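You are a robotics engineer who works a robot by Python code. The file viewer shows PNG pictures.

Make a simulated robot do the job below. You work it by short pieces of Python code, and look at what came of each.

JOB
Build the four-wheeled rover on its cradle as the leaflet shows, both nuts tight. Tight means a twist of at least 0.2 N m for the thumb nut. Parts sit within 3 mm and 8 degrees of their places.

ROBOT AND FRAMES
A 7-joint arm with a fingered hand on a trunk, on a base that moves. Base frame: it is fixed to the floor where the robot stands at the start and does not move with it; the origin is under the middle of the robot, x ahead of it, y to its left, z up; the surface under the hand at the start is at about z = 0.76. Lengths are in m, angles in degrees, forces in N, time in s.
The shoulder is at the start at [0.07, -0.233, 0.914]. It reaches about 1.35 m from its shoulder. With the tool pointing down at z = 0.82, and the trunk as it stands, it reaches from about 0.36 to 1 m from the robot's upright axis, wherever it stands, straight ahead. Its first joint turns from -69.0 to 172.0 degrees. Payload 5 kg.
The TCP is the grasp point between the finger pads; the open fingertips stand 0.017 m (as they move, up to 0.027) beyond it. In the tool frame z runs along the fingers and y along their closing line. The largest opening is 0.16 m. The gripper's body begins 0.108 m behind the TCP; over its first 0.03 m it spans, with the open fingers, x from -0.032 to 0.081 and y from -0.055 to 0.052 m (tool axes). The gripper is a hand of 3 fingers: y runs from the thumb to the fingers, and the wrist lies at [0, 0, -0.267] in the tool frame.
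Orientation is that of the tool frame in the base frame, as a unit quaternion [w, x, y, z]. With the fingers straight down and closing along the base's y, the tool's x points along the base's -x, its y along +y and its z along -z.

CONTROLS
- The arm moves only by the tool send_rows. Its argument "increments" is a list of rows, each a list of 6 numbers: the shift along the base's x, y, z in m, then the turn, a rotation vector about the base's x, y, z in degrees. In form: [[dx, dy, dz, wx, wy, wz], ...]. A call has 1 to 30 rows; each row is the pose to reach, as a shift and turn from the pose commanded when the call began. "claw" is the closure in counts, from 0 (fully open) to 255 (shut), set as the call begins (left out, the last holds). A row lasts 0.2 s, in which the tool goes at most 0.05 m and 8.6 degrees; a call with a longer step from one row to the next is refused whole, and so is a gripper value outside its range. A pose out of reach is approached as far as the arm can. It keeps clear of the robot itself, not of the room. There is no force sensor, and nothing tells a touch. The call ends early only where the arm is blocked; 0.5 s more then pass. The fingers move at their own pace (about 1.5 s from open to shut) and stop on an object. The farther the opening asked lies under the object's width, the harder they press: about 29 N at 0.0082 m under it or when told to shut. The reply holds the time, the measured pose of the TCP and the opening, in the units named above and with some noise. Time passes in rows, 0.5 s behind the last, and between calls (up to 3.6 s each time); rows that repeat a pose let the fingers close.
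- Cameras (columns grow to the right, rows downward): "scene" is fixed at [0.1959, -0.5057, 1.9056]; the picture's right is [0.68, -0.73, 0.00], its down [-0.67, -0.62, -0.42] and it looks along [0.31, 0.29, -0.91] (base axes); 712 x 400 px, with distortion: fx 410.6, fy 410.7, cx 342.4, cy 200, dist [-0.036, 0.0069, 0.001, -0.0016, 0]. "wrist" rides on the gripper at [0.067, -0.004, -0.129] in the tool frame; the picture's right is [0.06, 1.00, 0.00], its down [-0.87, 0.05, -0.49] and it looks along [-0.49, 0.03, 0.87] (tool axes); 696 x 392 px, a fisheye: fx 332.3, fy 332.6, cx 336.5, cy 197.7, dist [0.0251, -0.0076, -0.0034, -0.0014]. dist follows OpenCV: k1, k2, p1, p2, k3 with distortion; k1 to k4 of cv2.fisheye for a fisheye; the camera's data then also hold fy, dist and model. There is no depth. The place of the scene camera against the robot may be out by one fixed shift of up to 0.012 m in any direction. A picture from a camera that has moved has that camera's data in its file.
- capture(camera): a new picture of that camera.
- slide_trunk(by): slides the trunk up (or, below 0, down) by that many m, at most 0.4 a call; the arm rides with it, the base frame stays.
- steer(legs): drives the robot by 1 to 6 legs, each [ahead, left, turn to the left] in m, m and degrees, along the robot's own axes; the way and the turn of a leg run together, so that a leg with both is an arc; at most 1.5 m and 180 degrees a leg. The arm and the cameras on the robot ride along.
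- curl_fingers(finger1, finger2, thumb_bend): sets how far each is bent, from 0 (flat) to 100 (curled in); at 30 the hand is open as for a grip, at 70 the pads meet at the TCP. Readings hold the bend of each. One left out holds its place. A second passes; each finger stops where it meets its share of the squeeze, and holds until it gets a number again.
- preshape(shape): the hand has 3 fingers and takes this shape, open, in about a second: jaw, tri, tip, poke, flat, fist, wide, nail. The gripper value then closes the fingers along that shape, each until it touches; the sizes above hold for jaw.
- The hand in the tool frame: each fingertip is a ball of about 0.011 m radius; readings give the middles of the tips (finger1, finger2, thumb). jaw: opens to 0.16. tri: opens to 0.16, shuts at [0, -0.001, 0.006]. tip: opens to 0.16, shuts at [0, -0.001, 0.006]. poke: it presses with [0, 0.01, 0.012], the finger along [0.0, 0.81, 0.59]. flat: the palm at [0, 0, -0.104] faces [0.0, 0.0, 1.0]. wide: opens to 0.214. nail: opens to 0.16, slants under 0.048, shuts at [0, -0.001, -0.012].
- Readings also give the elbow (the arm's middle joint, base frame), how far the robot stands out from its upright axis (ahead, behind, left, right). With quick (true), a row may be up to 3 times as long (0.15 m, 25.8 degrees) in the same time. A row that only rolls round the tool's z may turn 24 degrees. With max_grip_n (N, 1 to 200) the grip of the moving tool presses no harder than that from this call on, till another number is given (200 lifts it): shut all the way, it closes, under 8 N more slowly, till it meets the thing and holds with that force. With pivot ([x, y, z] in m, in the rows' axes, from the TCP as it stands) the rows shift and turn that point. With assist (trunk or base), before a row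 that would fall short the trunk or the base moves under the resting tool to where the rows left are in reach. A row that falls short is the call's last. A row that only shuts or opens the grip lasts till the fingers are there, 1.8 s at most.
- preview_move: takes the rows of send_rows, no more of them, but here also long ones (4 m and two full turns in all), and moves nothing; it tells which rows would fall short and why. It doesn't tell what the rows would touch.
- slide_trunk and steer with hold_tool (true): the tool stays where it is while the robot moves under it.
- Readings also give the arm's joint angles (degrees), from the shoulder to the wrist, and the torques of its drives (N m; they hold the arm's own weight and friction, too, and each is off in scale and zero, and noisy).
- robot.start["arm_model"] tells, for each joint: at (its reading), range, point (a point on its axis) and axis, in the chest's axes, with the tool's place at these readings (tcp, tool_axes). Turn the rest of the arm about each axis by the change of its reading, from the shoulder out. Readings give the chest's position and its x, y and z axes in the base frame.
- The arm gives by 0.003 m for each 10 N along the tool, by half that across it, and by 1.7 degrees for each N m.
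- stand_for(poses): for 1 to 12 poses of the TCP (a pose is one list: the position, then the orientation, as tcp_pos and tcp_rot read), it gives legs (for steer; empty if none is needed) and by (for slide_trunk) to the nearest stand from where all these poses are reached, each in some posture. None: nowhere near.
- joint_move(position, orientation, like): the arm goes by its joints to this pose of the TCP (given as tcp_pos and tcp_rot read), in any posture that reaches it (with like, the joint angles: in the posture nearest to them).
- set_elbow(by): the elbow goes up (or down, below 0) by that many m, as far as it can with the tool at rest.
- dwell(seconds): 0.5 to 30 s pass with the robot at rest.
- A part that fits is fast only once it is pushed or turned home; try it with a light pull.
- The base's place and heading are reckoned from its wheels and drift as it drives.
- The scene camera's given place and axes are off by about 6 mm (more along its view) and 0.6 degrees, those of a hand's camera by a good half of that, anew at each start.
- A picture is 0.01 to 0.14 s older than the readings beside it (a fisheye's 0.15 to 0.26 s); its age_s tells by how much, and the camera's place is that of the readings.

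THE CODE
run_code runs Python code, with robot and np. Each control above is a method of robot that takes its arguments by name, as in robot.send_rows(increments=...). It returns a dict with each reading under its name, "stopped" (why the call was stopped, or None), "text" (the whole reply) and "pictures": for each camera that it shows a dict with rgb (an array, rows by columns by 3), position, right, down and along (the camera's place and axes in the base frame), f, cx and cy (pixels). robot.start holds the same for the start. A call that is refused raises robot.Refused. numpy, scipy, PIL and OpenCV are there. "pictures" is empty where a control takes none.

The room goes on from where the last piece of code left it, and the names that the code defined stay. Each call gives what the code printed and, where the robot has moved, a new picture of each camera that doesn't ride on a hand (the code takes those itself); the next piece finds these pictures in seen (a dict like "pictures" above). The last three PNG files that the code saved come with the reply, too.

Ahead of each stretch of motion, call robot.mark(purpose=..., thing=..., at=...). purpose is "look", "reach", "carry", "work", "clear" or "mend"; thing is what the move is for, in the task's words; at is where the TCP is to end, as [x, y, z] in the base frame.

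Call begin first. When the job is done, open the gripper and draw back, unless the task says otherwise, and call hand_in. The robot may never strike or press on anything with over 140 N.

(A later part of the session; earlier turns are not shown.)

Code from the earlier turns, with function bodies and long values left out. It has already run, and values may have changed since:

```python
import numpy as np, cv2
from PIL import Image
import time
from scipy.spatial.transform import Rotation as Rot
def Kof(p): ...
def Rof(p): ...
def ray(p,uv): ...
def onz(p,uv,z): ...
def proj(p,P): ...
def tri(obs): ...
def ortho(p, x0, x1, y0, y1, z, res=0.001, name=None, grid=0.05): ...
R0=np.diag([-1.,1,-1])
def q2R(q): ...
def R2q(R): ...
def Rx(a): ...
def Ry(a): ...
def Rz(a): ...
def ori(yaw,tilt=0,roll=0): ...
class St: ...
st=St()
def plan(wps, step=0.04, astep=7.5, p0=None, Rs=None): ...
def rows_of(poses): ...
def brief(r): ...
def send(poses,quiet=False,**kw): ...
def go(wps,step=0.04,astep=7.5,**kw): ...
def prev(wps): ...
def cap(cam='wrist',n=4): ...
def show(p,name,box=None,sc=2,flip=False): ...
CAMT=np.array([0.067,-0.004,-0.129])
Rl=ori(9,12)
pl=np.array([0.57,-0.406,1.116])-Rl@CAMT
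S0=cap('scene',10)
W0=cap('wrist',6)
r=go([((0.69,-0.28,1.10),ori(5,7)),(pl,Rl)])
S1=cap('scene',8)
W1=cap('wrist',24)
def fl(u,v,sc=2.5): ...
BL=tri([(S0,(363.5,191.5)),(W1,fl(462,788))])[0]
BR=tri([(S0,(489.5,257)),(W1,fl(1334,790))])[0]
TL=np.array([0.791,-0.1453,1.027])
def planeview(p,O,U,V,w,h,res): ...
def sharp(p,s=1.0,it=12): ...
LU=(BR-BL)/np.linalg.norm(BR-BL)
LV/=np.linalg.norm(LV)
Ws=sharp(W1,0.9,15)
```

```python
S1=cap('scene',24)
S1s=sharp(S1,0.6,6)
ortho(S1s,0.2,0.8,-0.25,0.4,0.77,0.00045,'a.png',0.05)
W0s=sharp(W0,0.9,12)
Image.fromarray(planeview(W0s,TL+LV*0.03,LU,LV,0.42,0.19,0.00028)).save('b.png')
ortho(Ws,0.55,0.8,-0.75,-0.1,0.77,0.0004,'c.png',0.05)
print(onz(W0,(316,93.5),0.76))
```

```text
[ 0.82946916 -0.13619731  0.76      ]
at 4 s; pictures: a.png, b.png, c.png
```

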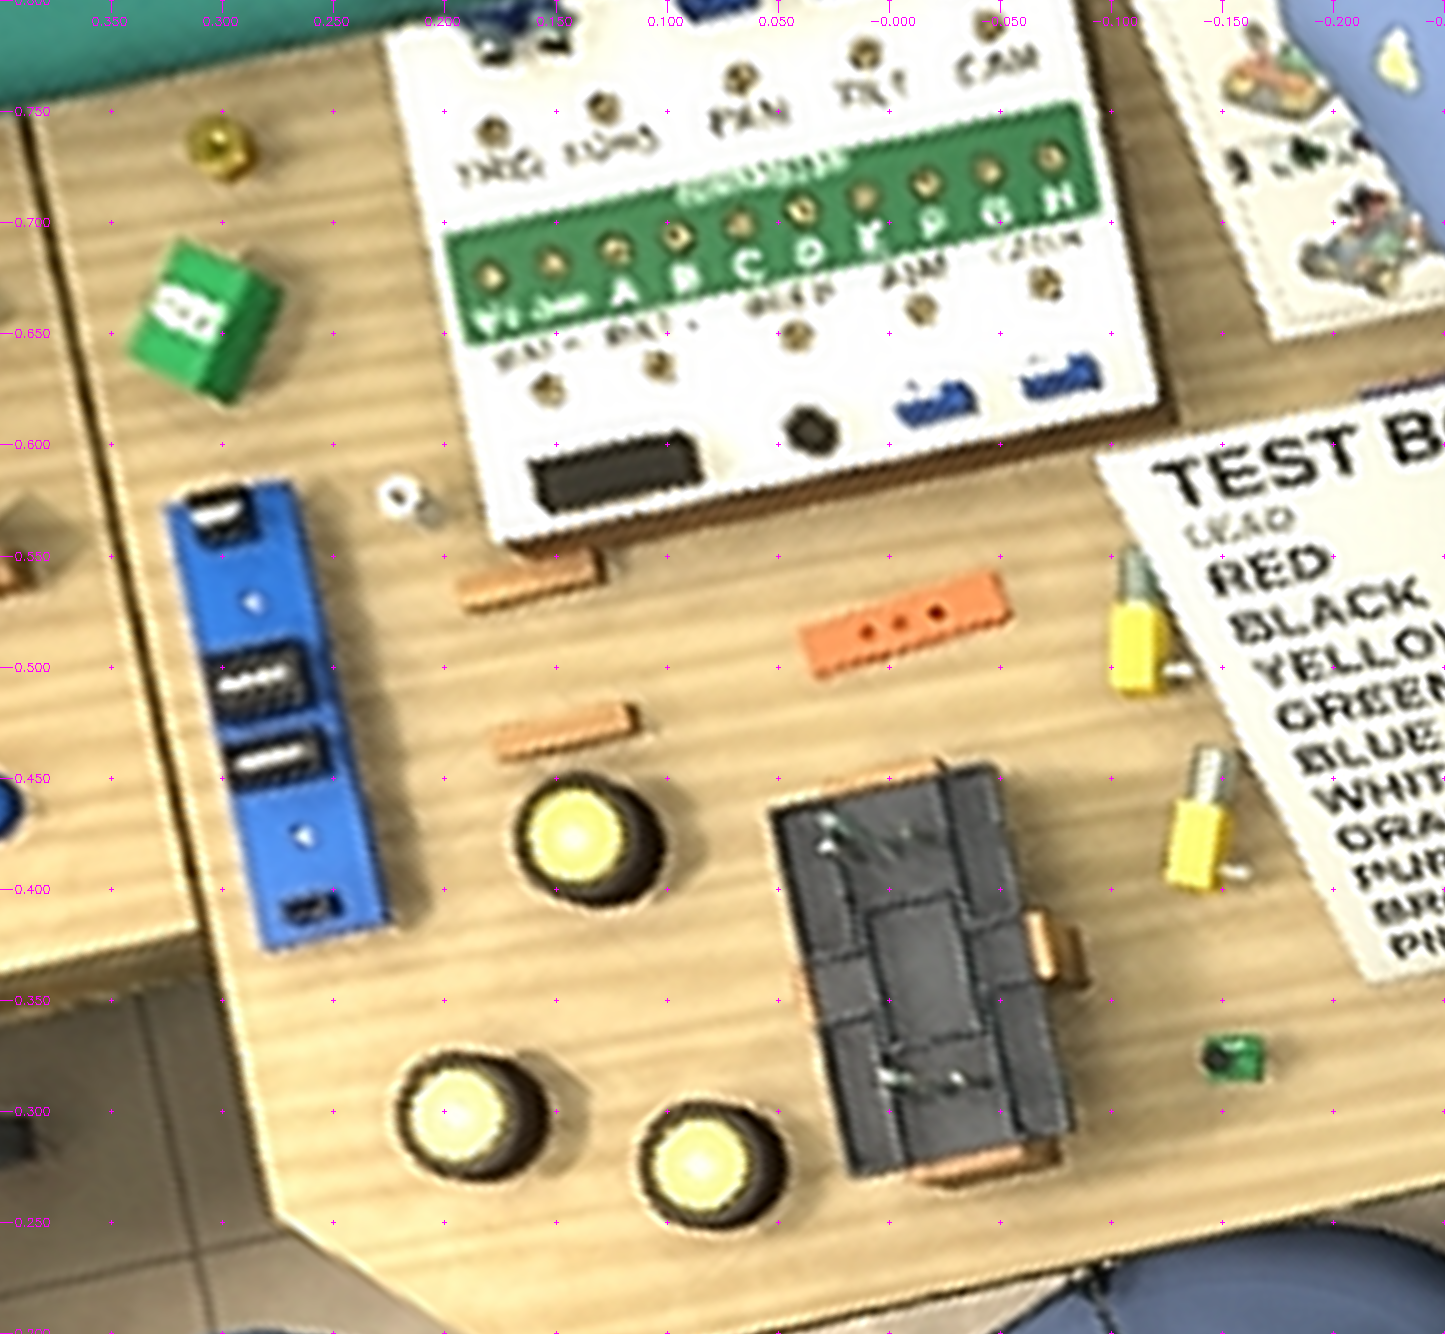

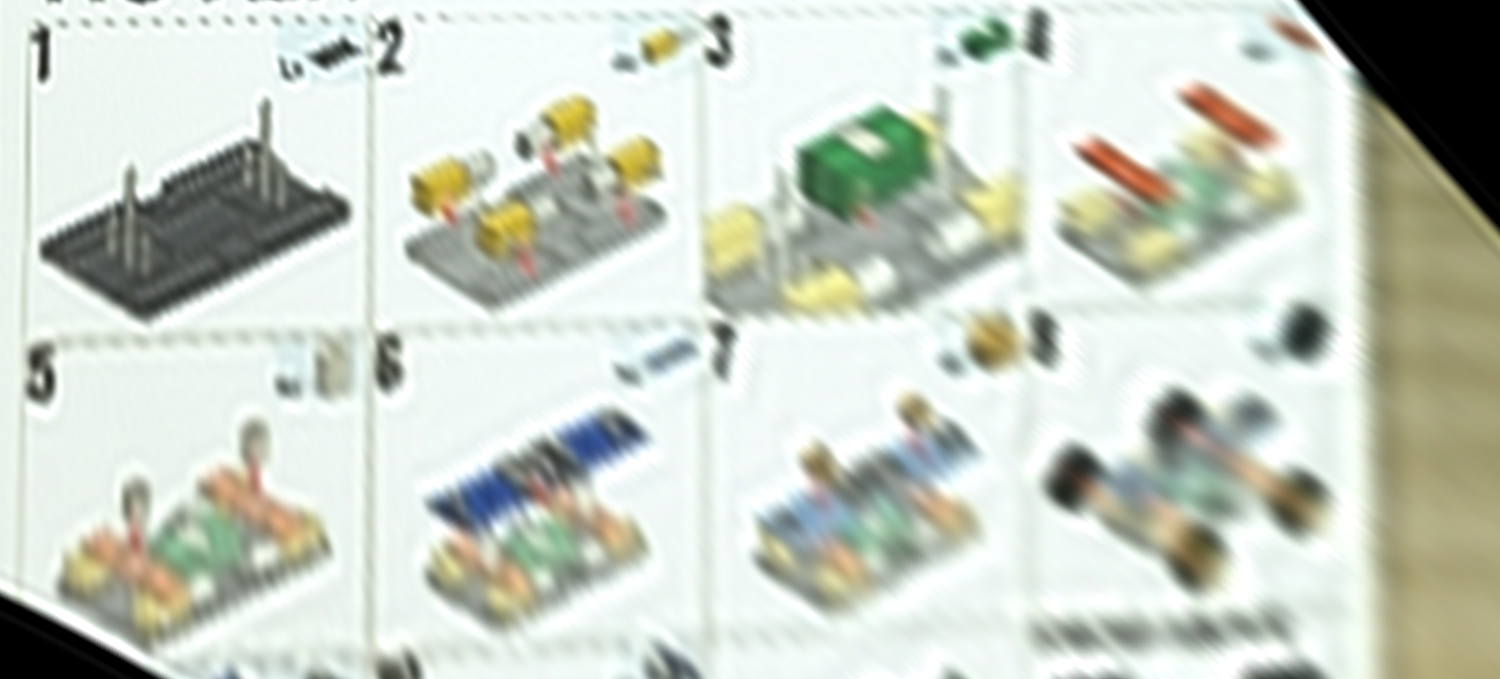

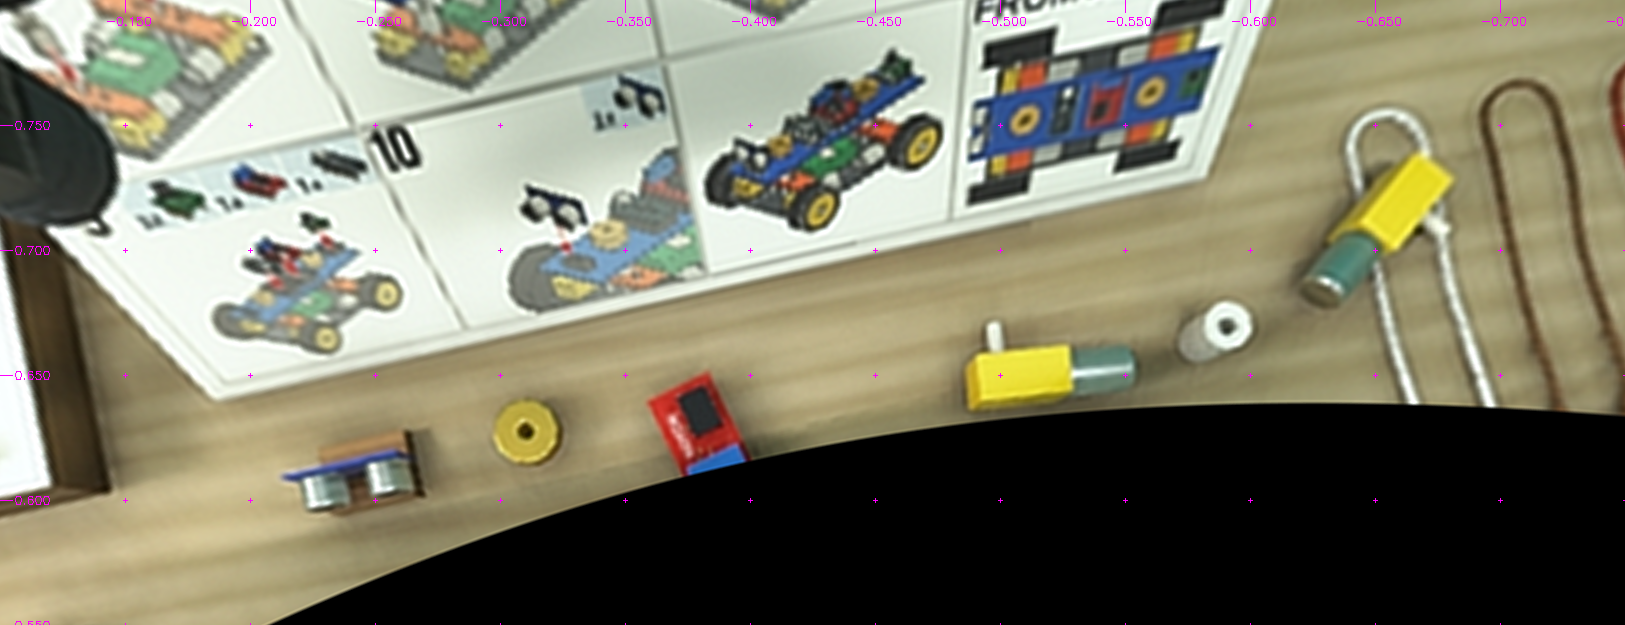

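```python
AM=robot.start['arm_model']
AP=np.array(AM['point']);AA=np.array(AM['axis']);AA/=np.linalg.norm(AA,axis=1)[:,None];AT=np.array(AM['at']);RNG=np.array(AM['range'])
T0p=np.array(AM['tcp']);T0R=np.array(AM['tool_axes']).T
U_,_,V_=np.linalg.svd(T0R);T0R=U_@V_
def rodr(a,t):
    K=np.array([[0,-a[2],a[1]],[a[2],0,-a[0]],[-a[1],a[0],0]]); return np.eye(3)+np.sin(t)*K+(1-np.cos(t))*K@K
def fk(q,full=False):
    R=np.eye(3);t=np.zeros(3);pts=[];axs=[]
    for i in range(7):
        pts.append(R@AP[i]+t);axs.append(R@AA[i])
        Ri=rodr(AA[i],np.radians(q[i]-AT[i])); t=t+R@(AP[i]-Ri@AP[i]); R=R@Ri
    return (R@T0p+t,R@T0R,np.array(pts),np.array(axs)) if full else (R@T0p+t,R@T0R)
def chest(r): return np.array(r['chest position']),np.array(r['chest axes']).T
r=st.last; c,C=chest(r); p_,R_,pts,axs=fk(r['joint angles'],True)
print(c+C@p_,r['tcp_pos'],np.degrees(Rot.from_matrix(C@R_@q2R(r['tcp_rot']).T).as_rotvec()),c+C@pts[3],r['elbow'])
print(np.round(c+pts@C.T,3))
p_,R_,pts,axs=fk([0]*7,True); print(np.round(pts,3),np.round(axs,2),p_,R_)
def jac(q):
    p,R,pts,axs=fk(q,True); return p,R,np.r_[np.cross(axs,p-pts).T,axs.T],pts
def ik(p,R,q0,it=60,center=0.3):
    q=np.array(q0,float); mid=RNG.mean(1); half=(RNG[:,1]-RNG[:,0])/2
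    for k in range(it):
        pp,RR,J,pts=jac(q); e=np.r_[p-pp,Rot.from_matrix(R@RR.T).as_rotvec()]
        Jp=J.T@np.linalg.inv(J@J.T+1e-4*np.eye(6))
        u=(q-mid)/half; g=-center*u**7/np.radians(half)*(1 if k<it-8 else 0)
        dq=Jp@e+(np.eye(7)-Jp@J)@np.clip(g,-.3,.3)
        dq*=min(1,0.4/np.abs(dq).max()); q=np.clip(q+np.degrees(dq),RNG[:,0],RNG[:,1])
    pp,RR,J,pts=jac(q); e=np.r_[p-pp,Rot.from_matrix(R@RR.T).as_rotvec()]
    return q,np.linalg.norm(e[:3])<0.001 and np.linalg.norm(e[3:])<0.01,pts
# table frame helpers
def need():
    L=[]
    Y=11
    for n,(x,y) in dict(chN=(0.29,-0.03),chF=(0.43,-0.0),mA=(0.52,-0.11),mB=(0.43,-0.135),bat=(0.655,0.3),nut1=(0.73,0.295),board=(0.48,0.28),bar2=(0.325,-0.34),nano=(0.365,-0.54),mC=(0.71,-0.65),mD=(0.65,-0.52),nut2=(0.63,-0.31),sp2=(0.665,-0.58)).items():
        L.append((n,np.array([x,y,0.78 if n[:2]!='ch' else 0.83]),ori(Y)))
    for n,x,y in [('wLN',0.28,0.05),('wLF',0.42,0.07)]: L.append((n,np.array([x,y,0.81]),Rz(Y)@Rx(-45)@ori(90)))
    for n,x,y in [('wRN',0.30,-0.10),('wRF',0.44,-0.08)]: L.append((n,np.array([x,y,0.81]),Rz(Y)@Rx(45)@ori(-90)))
    return L
for n,p,R in need()[-4:]: print(n,np.round(R[:,2],2),np.round(R[:,0],2))
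print(robot.stand_for(poses=[list(map(float,p))+R2q(R) for n,p,R in need() if n in('chN','chF','nut1','nano','mC','mD','wLN','wLF','wRN','wRF','board')])['text'])
```

```text
[ 0.65717296 -0.38563648  1.00980969] [0.6601, -0.3871, 1.0055] [-0.08738272 -0.18535402 -0.06879787] [ 0.20776876 -0.61910061  1.30161926] [0.21, -0.6145, 1.3037]
[[ 0.069 -0.148  0.914]
 [ 0.069 -0.235  0.914]
 [ 0.101 -0.356  1.027]
 [ 0.208 -0.619  1.302]
 [ 0.543 -0.358  1.335]
 [ 0.602 -0.394  1.271]
 [ 0.613 -0.392  1.217]]
[[ 6.600e-02 -1.430e-01  1.000e-03]
 [ 6.600e-02 -2.310e-01  1.000e-03]
 [ 6.700e-02 -2.320e-01 -1.670e-01]
 [ 1.060e-01 -2.320e-01 -5.600e-01]
 [ 7.000e-02 -2.330e-01 -9.850e-01]
 [ 7.100e-02 -2.330e-01 -1.079e+00]
 [ 7.100e-02 -2.340e-01 -1.134e+00]] [[ 0. -1.  0.]
 [-1. -0. -0.]
 [ 0. -0. -1.]
 [ 0. -1.  0.]
 [-1. -0. -0.]
 [ 0. -1.  0.]
 [ 0. -0. -1.]] [ 0.07186293 -0.23392328 -1.34549659] [[-2.16992012e-04  9.99991608e-01  4.09116536e-03]
 [ 9.99997997e-01  2.25130017e-04 -1.98880977e-03]
 [-1.98971412e-03  4.09072560e-03 -9.99989653e-01]]
wLN [ 0.13 -0.69 -0.71] [ 0.13 -0.69  0.71]
wLF [ 0.13 -0.69 -0.71] [ 0.13 -0.69  0.71]
wRN [-0.13  0.69 -0.71] [-0.13  0.69  0.71]
wRF [-0.13  0.69 -0.71] [-0.13  0.69  0.71]
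legs: [[-0.075, 0.15, 0.0]]
by: -0.1
at 4 s; pictures: scene
```

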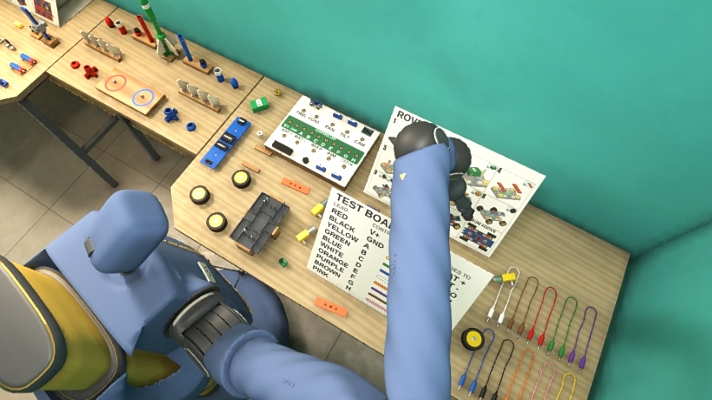

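```python
YT=11.3; RT=Rz(YT)
def tb(P): return np.array(P)@RT   # base->table coords
def bt(P): return np.array(P)@RT.T
# obstacle point cloud (table coords)
def tent(uf,ut,ub,v0,v1,zt):
    P=[]
    for v in np.linspace(v0,v1,29):
        for t in np.linspace(0,1,20):
            P.append([uf+(ut-uf)*t,v,0.76+(zt-0.76)*t]);P.append([ub+(ut-ub)*t,v,0.76+(zt-0.76)*t])
    return np.array(P)
OB=bt(np.r_[tent(0.312,0.467,0.508,-0.278,-0.70,1.02),tent(0.60,0.747,0.787,-0.297,-0.715,1.027)])
def segd(P,a,b):
    d=b-a;t=np.clip((P-a)@d/(d@d),0,1);return np.linalg.norm(P-a-t[:,None]*d,axis=1).min()
def armclear(pts):
    # pts in base frame
    c=min(segd(OB,pts[1],pts[3])-0.075,segd(OB,pts[3],pts[4])-0.06,segd(OB,pts[4],pts[5])-0.055,segd(OB,pts[5],pts[6])-0.05)
    w=0.818-tb(pts[3:]).T[0].max()-0.06
    return min(c,w,pts[3,2]-0.76-0.1)
rng=np.random.default_rng(0)
def best(p,R,stand,n=8,seeds=None):
    bx,by,byaw,bz=stand; C=Rz(byaw); c=np.array([bx,by,0.914+bz])
    out=[]
    S=[[150,40,-130,100,-60,40,0],[110,50,-100,90,-60,20,0],[60,40,-40,90,-30,-40,0],[130,20,-140,70,-70,60,0],[80,80,-70,100,-60,-20,0]] if seeds is None else seeds
    for q0 in S:
        for j7 in (-90,90):
            q0=list(q0);q0[6]=j7
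            q,ok,pts=ik(C.T@(p-c),C.T@R,q0,it=40)
            if ok:
                m=np.minimum(q-RNG[:,0],RNG[:,1]-q)[:6].min(); cl=armclear(c+pts@C.T)
                out.append((min(m,cl*1000/2),m,cl,q)); break
    return max(out,key=lambda o:o[0]) if out else None
def need():
    Y=YT;L=[]
    for n,(x,y) in dict(chN=(0.29,-0.03),chF=(0.43,-0.0),mA=(0.52,-0.11),board=(0.48,0.28),bar2=(0.325,-0.34),nano=(0.365,-0.54),mC=(0.71,-0.65)).items():
        L.append((n,np.array([x,y,0.78 if n[:2]!='ch' else 0.85]),ori(Y)))
    L.append(('nut1',np.array([0.73,0.295,0.775]),ori(Y,12)))
    L.append(('mD',np.array([0.65,-0.52,0.78]),ori(Y,-12)))
    L.append(('sens',np.array([0.61,-0.24,0.79]),ori(Y,-10)))
    for n,x,y in [('wLN',0.28,0.05),('wLF',0.42,0.07)]: L.append((n,np.array([x,y,0.81]),Rz(Y)@Rx(-40)@ori(90)))
    for n,x,y in [('wRN',0.30,-0.10),('wRF',0.44,-0.08)]: L.append((n,np.array([x,y,0.81]),Rz(Y)@Ry(-20)@Rx(35)@ori(-90)))
    return L
t0=time.time()
for stand in [(-0.15,0.1,0,0),(-0.15,0.1,0,0.2),(-0.15,0.1,0,0.4),(-0.15,0.1,0,-0.1),(-0.2,0.15,0,0.2),(-0.1,0.15,0,0.3),(-0.2,0,0,0.2)]:
    print(stand,end=': ')
    for n,p,R in need():
        b=best(p,R,stand)
        print(n,'X' if b is None else '%d/%d'%(b[1],b[2]*1000),end='  ')
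    print(time.time()-t0)
```

```text
(-0.15, 0.1, 0, 0): chN 3/215  chF 17/153  mA 14/20  board 22/222  bar2 X  nano X  mC X  nut1 18/28  mD X  sens 5/66  wLN 10/379  wLF 11/332  wRN X  wRF 12/21  4.249269962310791
(-0.15, 0.1, 0, 0.2): chN X  chF 15/153  mA 16/20  board 22/232  bar2 2/120  nano X  mC 8/70  nut1 18/28  mD 5/56  sens 12/66  wLN 8/379  wLF 9/332  wRN X  wRF 11/21  8.30388617515564
(-0.15, 0.1, 0, 0.4): chN 3/215  chF 20/153  mA 17/20  board 21/232  bar2 15/120  nano 16/120  mC 17/73  nut1 20/28  mD 11/56  sens 15/66  wLN 4/319  wLF 7/318  wRN 7/142  wRF 21/21  11.996611595153809
(-0.15, 0.1, 0, -0.1): chN 10/215  chF 14/153  mA 12/20  board 21/225  bar2 X  nano X  mC X  nut1 17/28  mD X  sens 0/57  wLN 7/372  wLF 9/332  wRN 1/59  wRF 15/21  16.36092782020569
(-0.2, 0.15, 0, 0.2): chN 2/215  chF 17/153  mA 15/20  board 21/232  bar2 1/120  nano X  mC 11/0  nut1 19/28  mD 3/56  sens 11/66  wLN 11/379  wLF 11/332  wRN 4/142  wRF 19/21  20.35948896408081
(-0.1, 0.15, 0, 0.3): chN X  chF 9/153  mA 15/20  board 22/232  bar2 3/120  nano 25/120  mC 12/73  nut1 18/28  mD 7/56  sens 12/66  wLN 6/285  wLF 10/291  wRN X  wRF 11/21  23.972068071365356
(-0.2, 0, 0, 0.2): chN 7/215  chF 21/153  mA 18/20  board 14/230  bar2 8/120  nano 1/120  mC 10/70  nut1 8/28  mD 7/56  sens 14/66  wLN 2/379  wLF 2/332  wRN X  wRF 16/21  27.437338829040527
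at 4 s; pictures: none, as the robot has not moved
```

```python
t0=time.time()
for stand in [(-0.25,0.0,0,0.4),(-0.25,0.1,0,0.4),(-0.25,0.1,0,0.55),(-0.15,0.1,0,0.6),(-0.15,0.0,0,0.55),(-0.2,0.05,0,0.5),(-0.2,-0.05,15,0.5),(-0.15,-0.1,25,0.5),(-0.25,-0.1,25,0.4),(-0.2,0.1,11,0.5),(-0.15,0.2,0,0.5)]:
    print(stand,end=': ')
    for n,p,R in need():
        b=best(p,R,stand,seeds=[[150,40,-130,100,-60,40,0],[110,50,-100,90,-60,20,0],[40,30,-30,90,-30,-50,0]])
        print(n,'X' if b is None else '%d/%d(%d)'%(b[1],b[2]*1000,b[3][2]),end='  ')
    print()
print(time.time()-t0)
```

```text
(-0.25, 0.0, 0, 0.4): chN 18/215(-118)  chF 21/153(-118)  mA 17/20(-114)  board 12/232(-113)  bar2 18/120(-118)  nano 17/120(-116)  mC 17/72(-129)  nut1 1/28(-23)  mD 11/56(-130)  sens 15/66(-124)  wLN 0/379(-133)  wLF 1/332(-137)  wRN 16/142(-46)  wRF 30/21(-105)  
(-0.25, 0.1, 0, 0.4): chN 14/215(-119)  chF 20/153(-119)  mA 17/20(-113)  board 20/232(-116)  bar2 17/120(-117)  nano 16/120(-115)  mC 18/-12(13)  nut1 14/28(-100)  mD 9/56(-137)  sens 14/66(-125)  wLN 7/379(-136)  wLF 7/332(-139)  wRN 18/142(-35)  wRF 22/21(-49)  
(-0.25, 0.1, 0, 0.55): chN 21/215(-119)  chF 22/153(-117)  mA 20/20(-108)  board 20/226(-114)  bar2 27/120(-112)  nano 29/120(-111)  mC X  nut1 8/28(-51)  mD 20/-6(6)  sens 17/66(-119)  wLN 5/379(-141)  wLF 4/332(-141)  wRN 29/142(-99)  wRF 39/21(-107)  
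(-0.15, 0.1, 0, 0.6): chN 19/215(-120)  chF 22/153(-117)  mA 22/20(-107)  board 21/212(-114)  bar2 32/120(-111)  nano 36/120(-110)  mC 19/19(12)  nut1 16/28(-105)  mD 18/56(-118)  sens 20/66(-116)  wLN 3/323(-143)  wLF 4/315(-141)  wRN 27/142(-24)  wRF 37/21(-99)  
(-0.15, 0.0, 0, 0.55): chN 18/215(-121)  chF 21/153(-119)  mA 20/20(-111)  board 14/217(-111)  bar2 24/120(-113)  nano 30/120(-111)  mC 25/73(-113)  nut1 6/28(-90)  mD 17/56(-119)  sens 19/66(-118)  wLN X  wLF 0/332(-138)  wRN 20/142(-31)  wRF 25/21(-40)  
(-0.2, 0.05, 0, 0.5): chN 17/215(-119)  chF 21/153(-118)  mA 19/20(-111)  board 17/228(-114)  bar2 23/120(-114)  nano 25/120(-112)  mC 19/73(-126)  nut1 10/28(-93)  mD 14/56(-123)  sens 17/66(-120)  wLN 2/373(-137)  wLF 4/332(-139)  wRN 20/142(-32)  wRF 24/21(-43)  
(-0.2, -0.05, 15, 0.5): chN 15/215(-119)  chF 21/153(-119)  mA 19/20(-110)  board 20/230(-115)  bar2 18/120(-107)  nano 29/120(-113)  mC 24/73(-112)  nut1 19/28(-108)  mD 16/56(-119)  sens 18/66(-118)  wLN 7/359(-138)  wLF 5/332(-141)  wRN 14/142(-17)  wRF 25/21(-107)  
(-0.15, -0.1, 25, 0.5): chN 9/210(-121)  chF 20/153(-119)  mA 16/20(-103)  board 21/226(-115)  bar2 10/120(-107)  nano 21/120(-125)  mC 28/73(-112)  nut1 17/28(-17)  mD 17/56(-116)  sens 19/66(-117)  wLN 9/311(-137)  wLF 5/291(-141)  wRN 7/142(-6)  wRF 19/21(-12)  
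(-0.25, -0.1, 25, 0.4): chN 11/215(-119)  chF 18/153(-120)  mA 15/20(-111)  board 20/232(-117)  bar2 11/120(-109)  nano 22/120(-38)  mC 17/73(-115)  nut1 15/28(-99)  mD 10/56(-124)  sens 14/66(-122)  wLN 8/379(-138)  wLF 3/332(-143)  wRN 6/142(-10)  wRF 20/21(-108)  
(-0.2, 0.1, 11, 0.5): chN 10/215(-117)  chF 20/153(-118)  mA 20/20(-109)  board 21/222(-116)  bar2 24/120(-105)  nano 30/120(-106)  mC 22/73(-121)  nut1 16/28(-14)  mD 15/56(-121)  sens 17/66(-119)  wLN 4/315(-142)  wLF 4/310(-142)  wRN 17/142(-3)  wRF 27/21(-20)  
(-0.15, 0.2, 0, 0.5): chN 9/215(-117)  chF 20/153(-119)  mA 20/20(-110)  board 21/217(-117)  bar2 26/120(-112)  nano 28/120(-112)  mC 17/-8(18)  nut1 25/28(-110)  mD 14/56(-124)  sens 17/66(-120)  wLN 2/284(-144)  wLF 3/283(-143)  wRN 21/142(-10)  wRF 31/21(-99)  
24.146385192871094
at 4 s; pictures: none, as the robot has not moved
```

```python
def sync(r):
    st.last=r; st.p=np.array(r['tcp_pos']); st.R=q2R(r['tcp_rot'])
robot.mark(purpose='reach',thing='first motor (taking a stand that reaches cradle and parts)',at=[0.53,-0.28,1.16])
r=robot.slide_trunk(by=0.15); sync(r); print(r['stopped'],r['tcp_pos'])
r=robot.steer(legs=[[-0.2,-0.02,13]]); sync(r); print(r['text'])
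if not r['stopped']:
    r=robot.slide_trunk(by=0.36,hold_tool=True); sync(r); print(r['text'])
W2=cap('wrist',6); show(W2,'w.png',flip=True,sc=2)
```

```text
None [0.6617, -0.3878, 1.1551]
clock: 8.1
tcp_pos: [0.5309, -0.2707, 1.1566]
tcp_rot: [0.103, -0.191, 0.976, 0.02]
finger_gap: 0.1599
shape: jaw
bend: [30.0, 30.0, 30.0]
fingertips: [[0.0147, 0.0903, 0.0059], [-0.0155, 0.0896, 0.006], [0.0003, -0.092, 0.0053]]
joint angles: [164.5, 45.3, -139.4, 108.9, -77.9, 38.6, 40.6]
joint torques: [23.03, -27.96, 16.33, -10.75, 0.34, -0.71, 0.55]
elbow: [0.1407, -0.5932, 1.4517]
trunk travel left (down, up): [-0.454, 0.486]
robot x, y, heading: [-0.1997, -0.0422, 12.8]
stands out: [0.691, 0.28, 0.28, 0.724]
chest position: [-0.1965, -0.0458, 1.0624]
chest axes: [[0.9743, 0.2251, -0.0024], [-0.2251, 0.9743, 0.0047], [0.0034, -0.004, 1.0]]
clock: 13.9
tcp_pos: [0.5315, -0.271, 1.1549]
tcp_rot: [0.102, -0.191, 0.976, 0.021]
finger_gap: 0.1599
shape: jaw
bend: [30.0, 30.0, 30.0]
fingertips: [[0.0147, 0.0903, 0.0059], [-0.0155, 0.0896, 0.006], [0.0003, -0.092, 0.0053]]
joint angles: [141.1, 54.9, -146.1, 125.3, -58.5, 5.9, 52.3]
joint torques: [29.95, -25.45, 18.5, -3.06, 0.12, -0.62, 0.59]
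elbow: [0.2555, -0.6349, 1.6695]
trunk travel left (down, up): [-0.814, 0.126]
robot x, y, heading: [-0.1992, -0.042, 12.8]
stands out: [0.692, 0.28, 0.28, 0.789]
chest position: [-0.1922, -0.0461, 1.4211]
chest axes: [[0.9743, 0.2252, -0.0034], [-0.2251, 0.9743, 0.005], [0.0044, -0.0041, 1.0]]
at 14 s; pictures: scene, w.png
```

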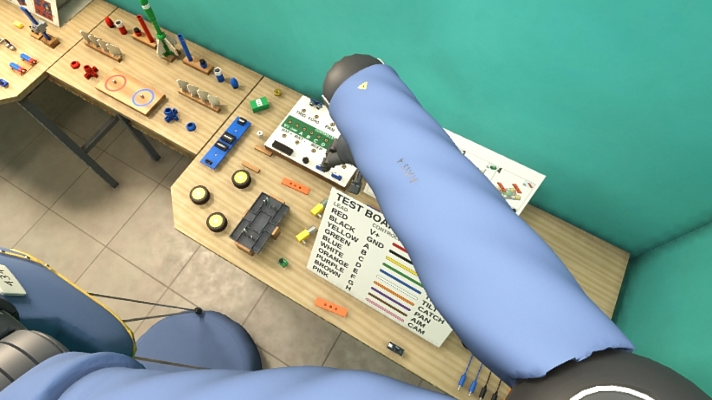

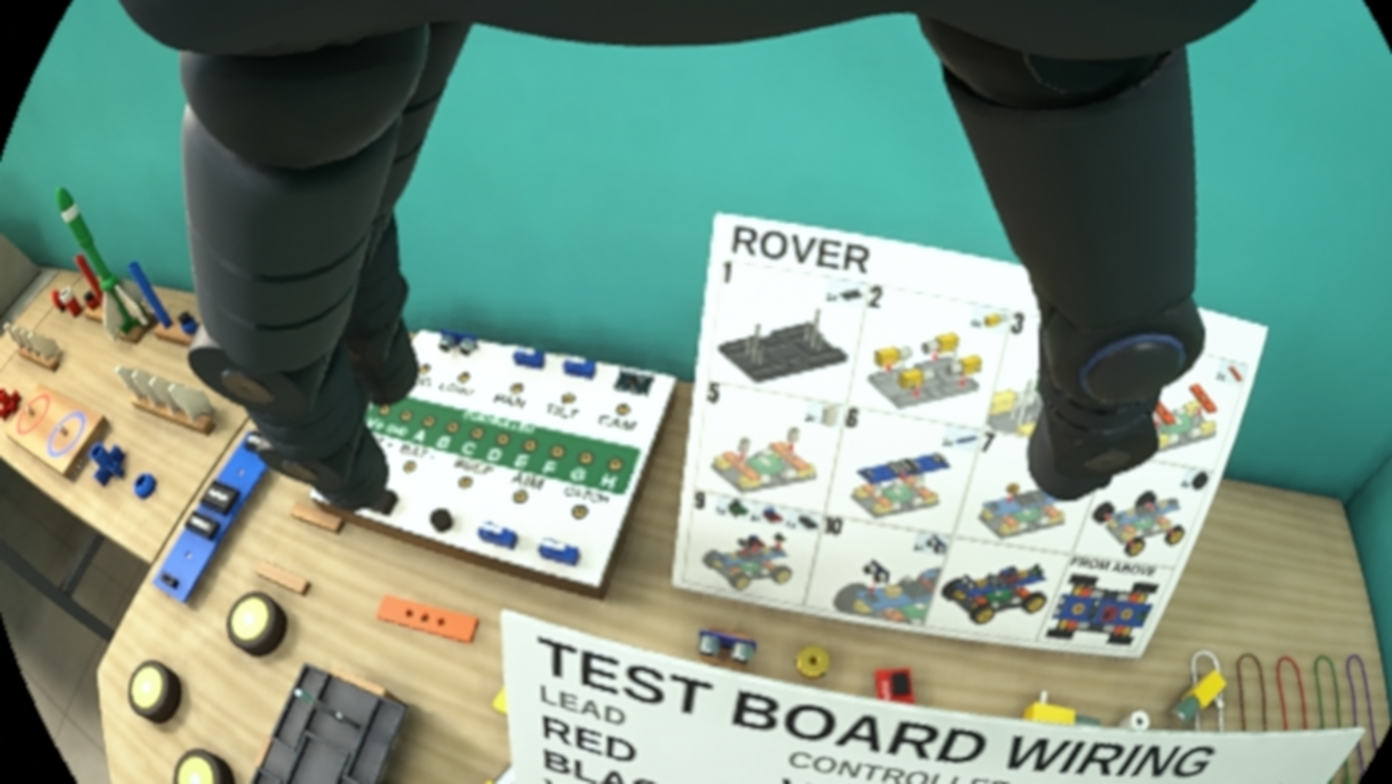

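```python
r=robot.preshape(shape='tip'); print(r['text']); st.last=r
W3=cap('wrist',4); show(W3,'w.png',flip=True,sc=2)
def iknow(p,R,q0=None):
    c,C=chest(st.last); q,ok,pts=ik(C.T@(np.array(p)-c),C.T@R,st.last['joint angles'] if q0 is None else q0,it=60)
    return np.round(q),ok,round(armclear(c+pts@C.T),3)
for yaw in (-100,-79,11,101,191):
    print(yaw,iknow((0.43,-0.135,0.78),ori(yaw)),iknow((0.31,-0.06,0.81),ori(yaw)))
prev([((0.46,-0.12,1.1),ori(-30)),((0.43,-0.135,0.9),ori(-95)),((0.43,-0.135,0.78),ori(-95))])
```

```text
clock: 14.8
tcp_pos: [0.5315, -0.2711, 1.1554]
tcp_rot: [0.102, -0.191, 0.976, 0.021]
finger_gap: 0.1599
shape: tip
bend: [30.0, 30.0, 30.0]
fingertips: [[0.0147, 0.0903, 0.0059], [-0.0155, 0.0896, 0.006], [0.0003, -0.092, 0.0053]]
joint angles: [141.2, 54.9, -146.1, 125.4, -58.5, 6.0, 52.3]
joint torques: [30.25, -26.09, 18.17, -3.23, 0.11, -0.71, 0.58]
elbow: [0.2529, -0.6341, 1.6707]
trunk travel left (down, up): [-0.814, 0.126]
robot x, y, heading: [-0.1992, -0.042, 12.8]
stands out: [0.692, 0.28, 0.28, 0.789]
chest position: [-0.1922, -0.0462, 1.4211]
chest axes: [[0.9743, 0.2252, -0.0034], [-0.2252, 0.9743, 0.0051], [0.0044, -0.0042, 1.0]]
-100 (array([ 69.,  46., -98., 112., -73., -23., 172.]), np.False_, np.float64(0.027)) (array([ 67.,  38., -98., 124., -82., -28., 172.]), np.False_, np.float64(0.155))
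-79 (array([  77.,   45., -110.,  113.,  -66.,  -20.,  157.]), np.True_, np.float64(0.027)) (array([  76.,   36., -110.,  125.,  -73.,  -25.,  172.]), np.False_, np.float64(0.166))
11 (array([  80.,   44., -114.,  113.,  -63.,  -19.,   68.]), np.True_, np.float64(0.027)) (array([  83.,   33., -120.,  125.,  -65.,  -23.,   90.]), np.True_, np.float64(0.169))
101 (array([  80.,   44., -114.,  113.,  -63.,  -19.,  -22.]), np.True_, np.float64(0.027)) (array([  83.,   33., -120.,  125.,  -65.,  -23.,    0.]), np.True_, np.float64(0.169))
191 (array([  80.,   44., -115.,  113.,  -63.,  -19., -112.]), np.True_, np.float64(0.027)) (array([  83.,   33., -120.,  125.,  -65.,  -23.,  -90.]), np.True_, np.float64(0.169))
would fall short: row 2, 3 (row 2: joint 5, 7 at its end (1 is at the shoulder); short by 0.021 m and 7.0 degrees; another posture of the arm reaches the last pose; with assist the robot looks for a place from which the rows are in reach)
fingertips at the last pose, as now bent (base frame): [[0.521, -0.127, 0.775], [0.518, -0.157, 0.775], [0.338, -0.126, 0.776]]
at 15 s; pictures: scene, w.png
```

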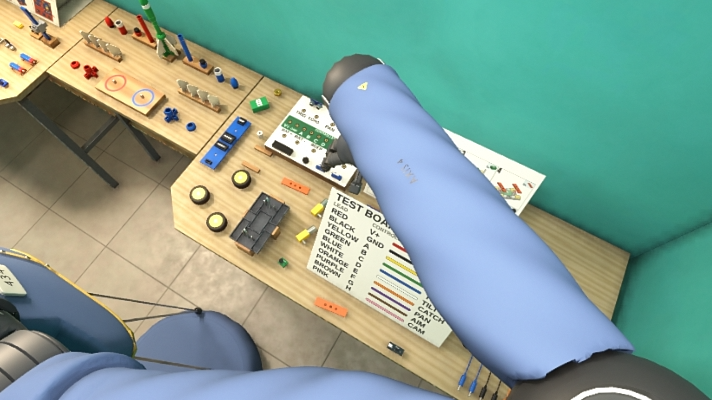

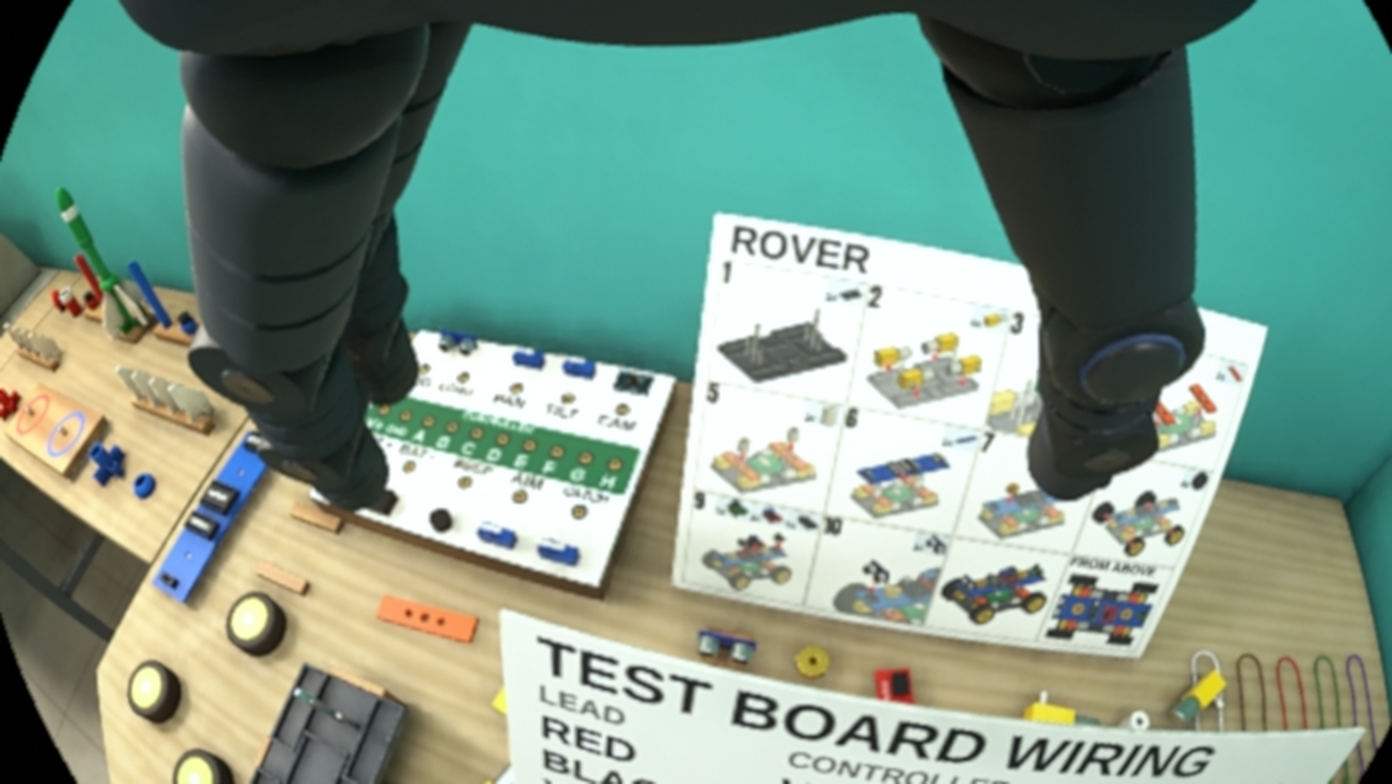

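```python
robot.mark(purpose='reach',thing='first motor',at=[0.37,-0.07,0.94])
r=go([((0.42,-0.11,1.1),ori(5,4)),((0.37,-0.07,0.94),ori(-5,0))],claw=115)
print(r['text'])
W4=cap('wrist',8); show(sharp(W4,0.9,8),'w.png',flip=True,sc=2.4)
ortho(sharp(W4,0.9,8),0.25,0.6,-0.22,0.12,0.79,0.0003,'o.png',0.05)
```

```text
t 18.1 tcp [0.369, -0.0664, 0.9415] err mm [-1.   3.6  1.5] deg [-0.3  0.   0.2] gap 0.0866 stopped None
clock: 18.1
tcp_pos: [0.369, -0.0664, 0.9415]
tcp_rot: [0.0, 0.042, 0.999, -0.003]
finger_gap: 0.0866
shape: tip
bend: [48.0, 48.0, 49.0]
fingertips: [[0.0157, 0.0542, 0.0059], [-0.0145, 0.0542, 0.0063], [-0.0004, -0.0552, 0.0044]]
joint angles: [101.8, 34.1, -124.0, 128.7, -62.9, -8.9, 107.5]
joint torques: [41.2, -5.64, 16.75, 4.01, -0.34, -0.43, 0.6]
elbow: [0.4502, -0.4271, 1.5018]
joints allow a turn about the tool's z of: [60.0, -280.0]
trunk travel left (down, up): [-0.814, 0.126]
robot x, y, heading: [-0.1992, -0.042, 12.8]
stands out: [0.638, 0.28, 0.28, 0.623]
chest position: [-0.1914, -0.0465, 1.425]
chest axes: [[0.9743, 0.2252, -0.0043], [-0.2252, 0.9743, 0.0036], [0.005, -0.0026, 1.0]]
at 18 s; pictures: scene, w.png, o.png
```

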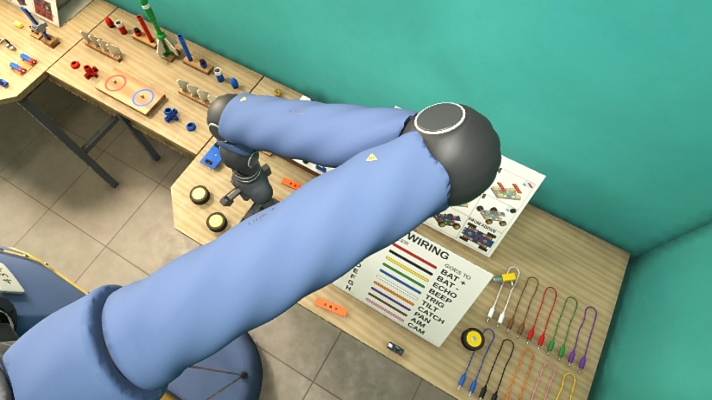

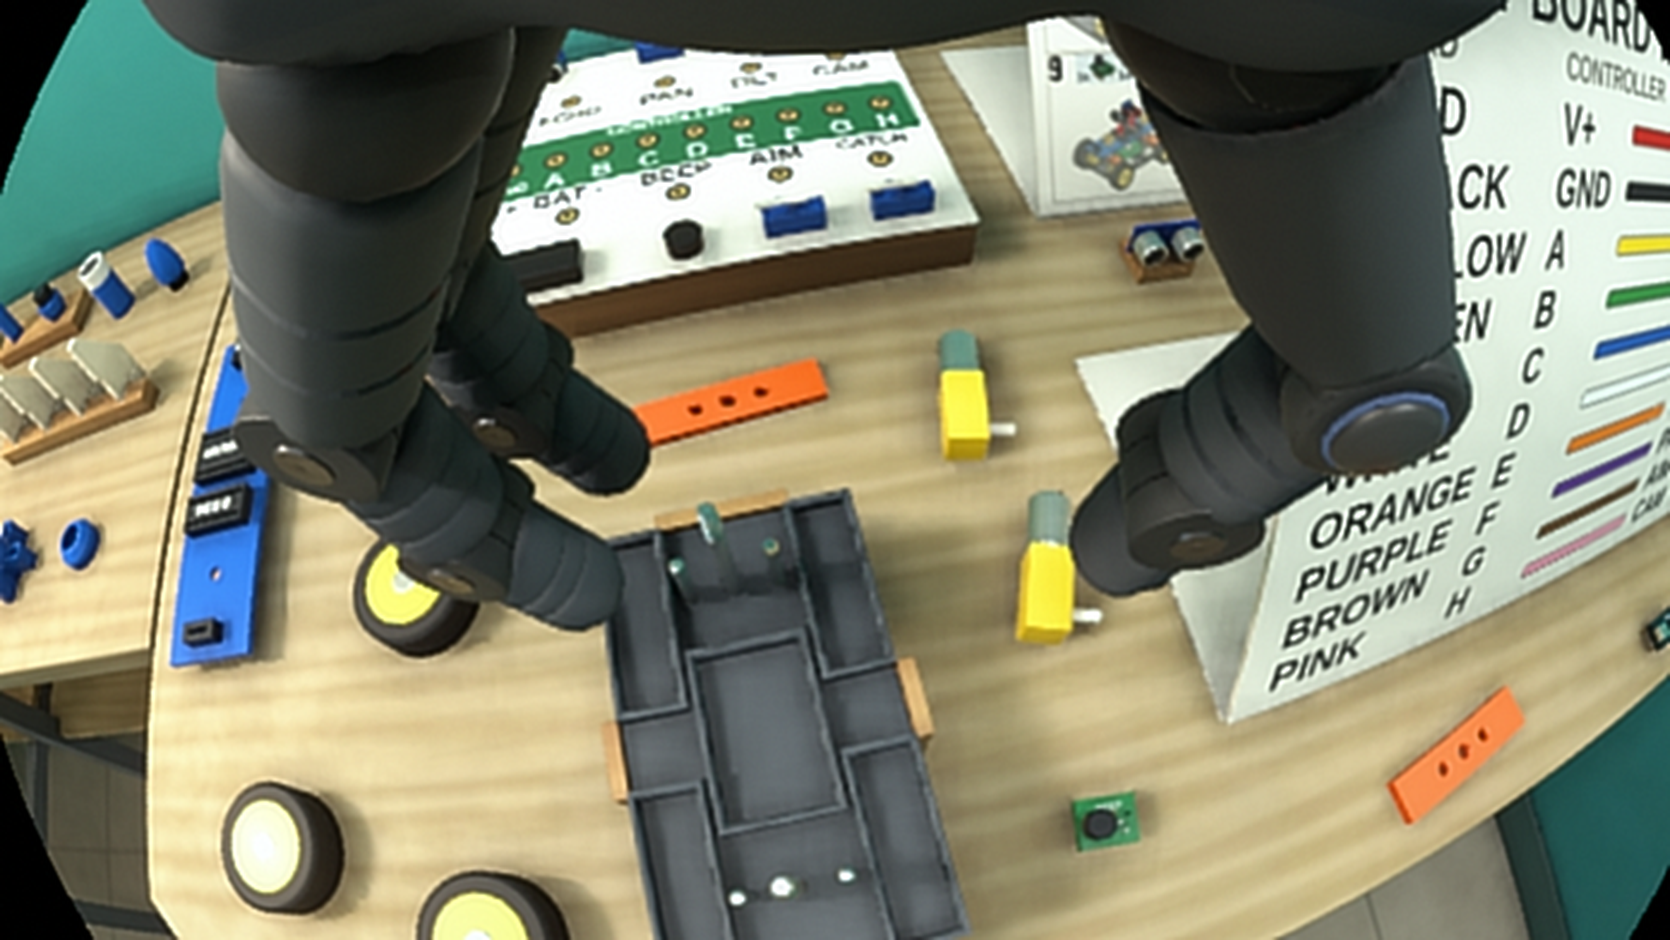

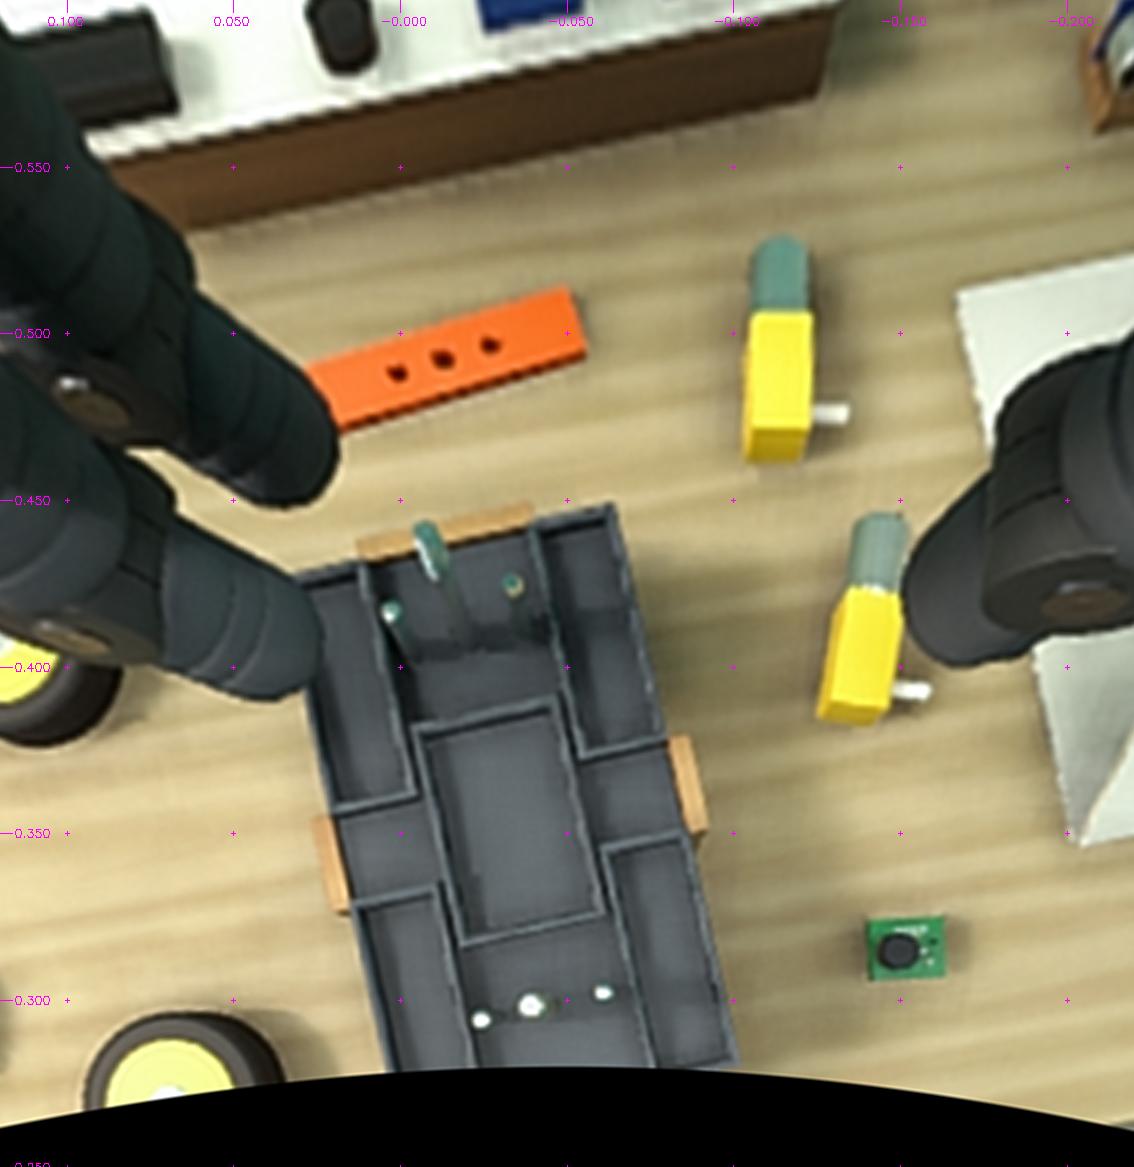

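```python
CR=np.array([[0.06,1.0,0],[-0.87,0.05,-0.49],[-0.49,0.03,0.87]]).T
# exact nominal camera-in-tool from start readings
Rt=q2R(robot.start['tcp_rot']); CR=Rt.T@Rof(W0); CT=Rt.T@(W0['position']-np.array(robot.start['tcp_pos']))
print(np.round(CR.T,4),CT)
def toolcam(p):
    q=dict(p); q['position']=CT; q['right'],q['down'],q['along']=CR.T; return q
def onx(p,uv,x):
    d=ray(p,uv); t=(x-p['position'][0])/d[:,0]; return (p['position']+d*t[:,None]).squeeze()
T4=toolcam(W4)
for n,uv,x in [('f1 pip',(300,465),0.029),('f1 dip',(452,580),0.027),('f2 dip',(497,430),-0.003),('th pip',(1385,435),0.016),('th dip',(1195,545),0.013)]:
    print(n,np.round(onx(T4,fl(*uv,2.4),x),4))
T2=toolcam(W2)
for n,uv,x in [('f1 pip',(238,383),0.029),('f1 dip',(305,468),0.027),('th pip',(1135,368),0.016),('th dip',(1105,462),0.013)]:
    print('open',n,np.round(onx(T2,fl(*uv,2),x),4))
# side view of the hand in the tool frame
im=planeview(sharp(T4,0.9,6),np.array([0.015,0.125,-0.12]),np.array([0,-1.,0]),np.array([0,0,1.]),0.25,0.15,0.0002)
for c in st.last['fingertips']:
    pass
Image.fromarray(im).save('a.png')
im=np.ascontiguousarray(cv2.resize(W4['rgb'],None,fx=2.4,fy=2.4,interpolation=cv2.INTER_CUBIC))
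def sphere_outline(p,c,r):
    d=np.array(c)-p['position'];L=np.linalg.norm(d);d=d/L;a=np.cross(d,[0.3,0.5,0.1]);a/=np.linalg.norm(a);b=np.cross(d,a)
    t=np.linspace(0,2*np.pi,60);rr=r*np.sqrt(1-(r/L)**2)
    return proj(p,np.array(c)-d*r*r/L+rr*(np.cos(t)[:,None]*a+np.sin(t)[:,None]*b))
for c in st.last['fingertips']:
    for u in sphere_outline(T4,c,0.011): cv2.circle(im,tuple(int(round(x)) for x in (u+.5)*2.4-.5),1,(255,0,0),-1)
Image.fromarray(im[::-1,::-1]).save('b.png')
print(W4['position'], W4['cmd_p']+W4['cmd_R']@CT, np.round(Rof(W4)-W4['cmd_R']@CR,4))
```

```text
[[ 5.990e-02  9.982e-01  4.000e-04]
 [-8.685e-01  5.230e-02 -4.930e-01]
 [-4.921e-01  2.910e-02  8.700e-01]] [ 0.06645007 -0.00281091 -0.12803916]
f1 pip [ 0.029   0.0705 -0.0542]
f1 dip [ 0.027   0.069  -0.0113]
f2 dip [-0.003   0.0689 -0.0111]
th pip [ 0.016  -0.0668 -0.0536]
th dip [ 0.013  -0.0555 -0.0123]
open f1 pip [ 0.029   0.0722 -0.0554]
open f1 dip [ 0.027   0.0851 -0.0153]
open th pip [ 0.016  -0.0642 -0.0517]
open th dip [ 0.013  -0.0831 -0.0098]
[ 0.3018 -0.0646  1.0705] [ 0.3035578  -0.06700871  1.06803916] [[-0.0059  0.0011 -0.0016]
 [ 0.0001  0.0073 -0.0008]
 [-0.0043 -0.0016 -0.0009]]
at 18 s; pictures: a.png, b.png
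```

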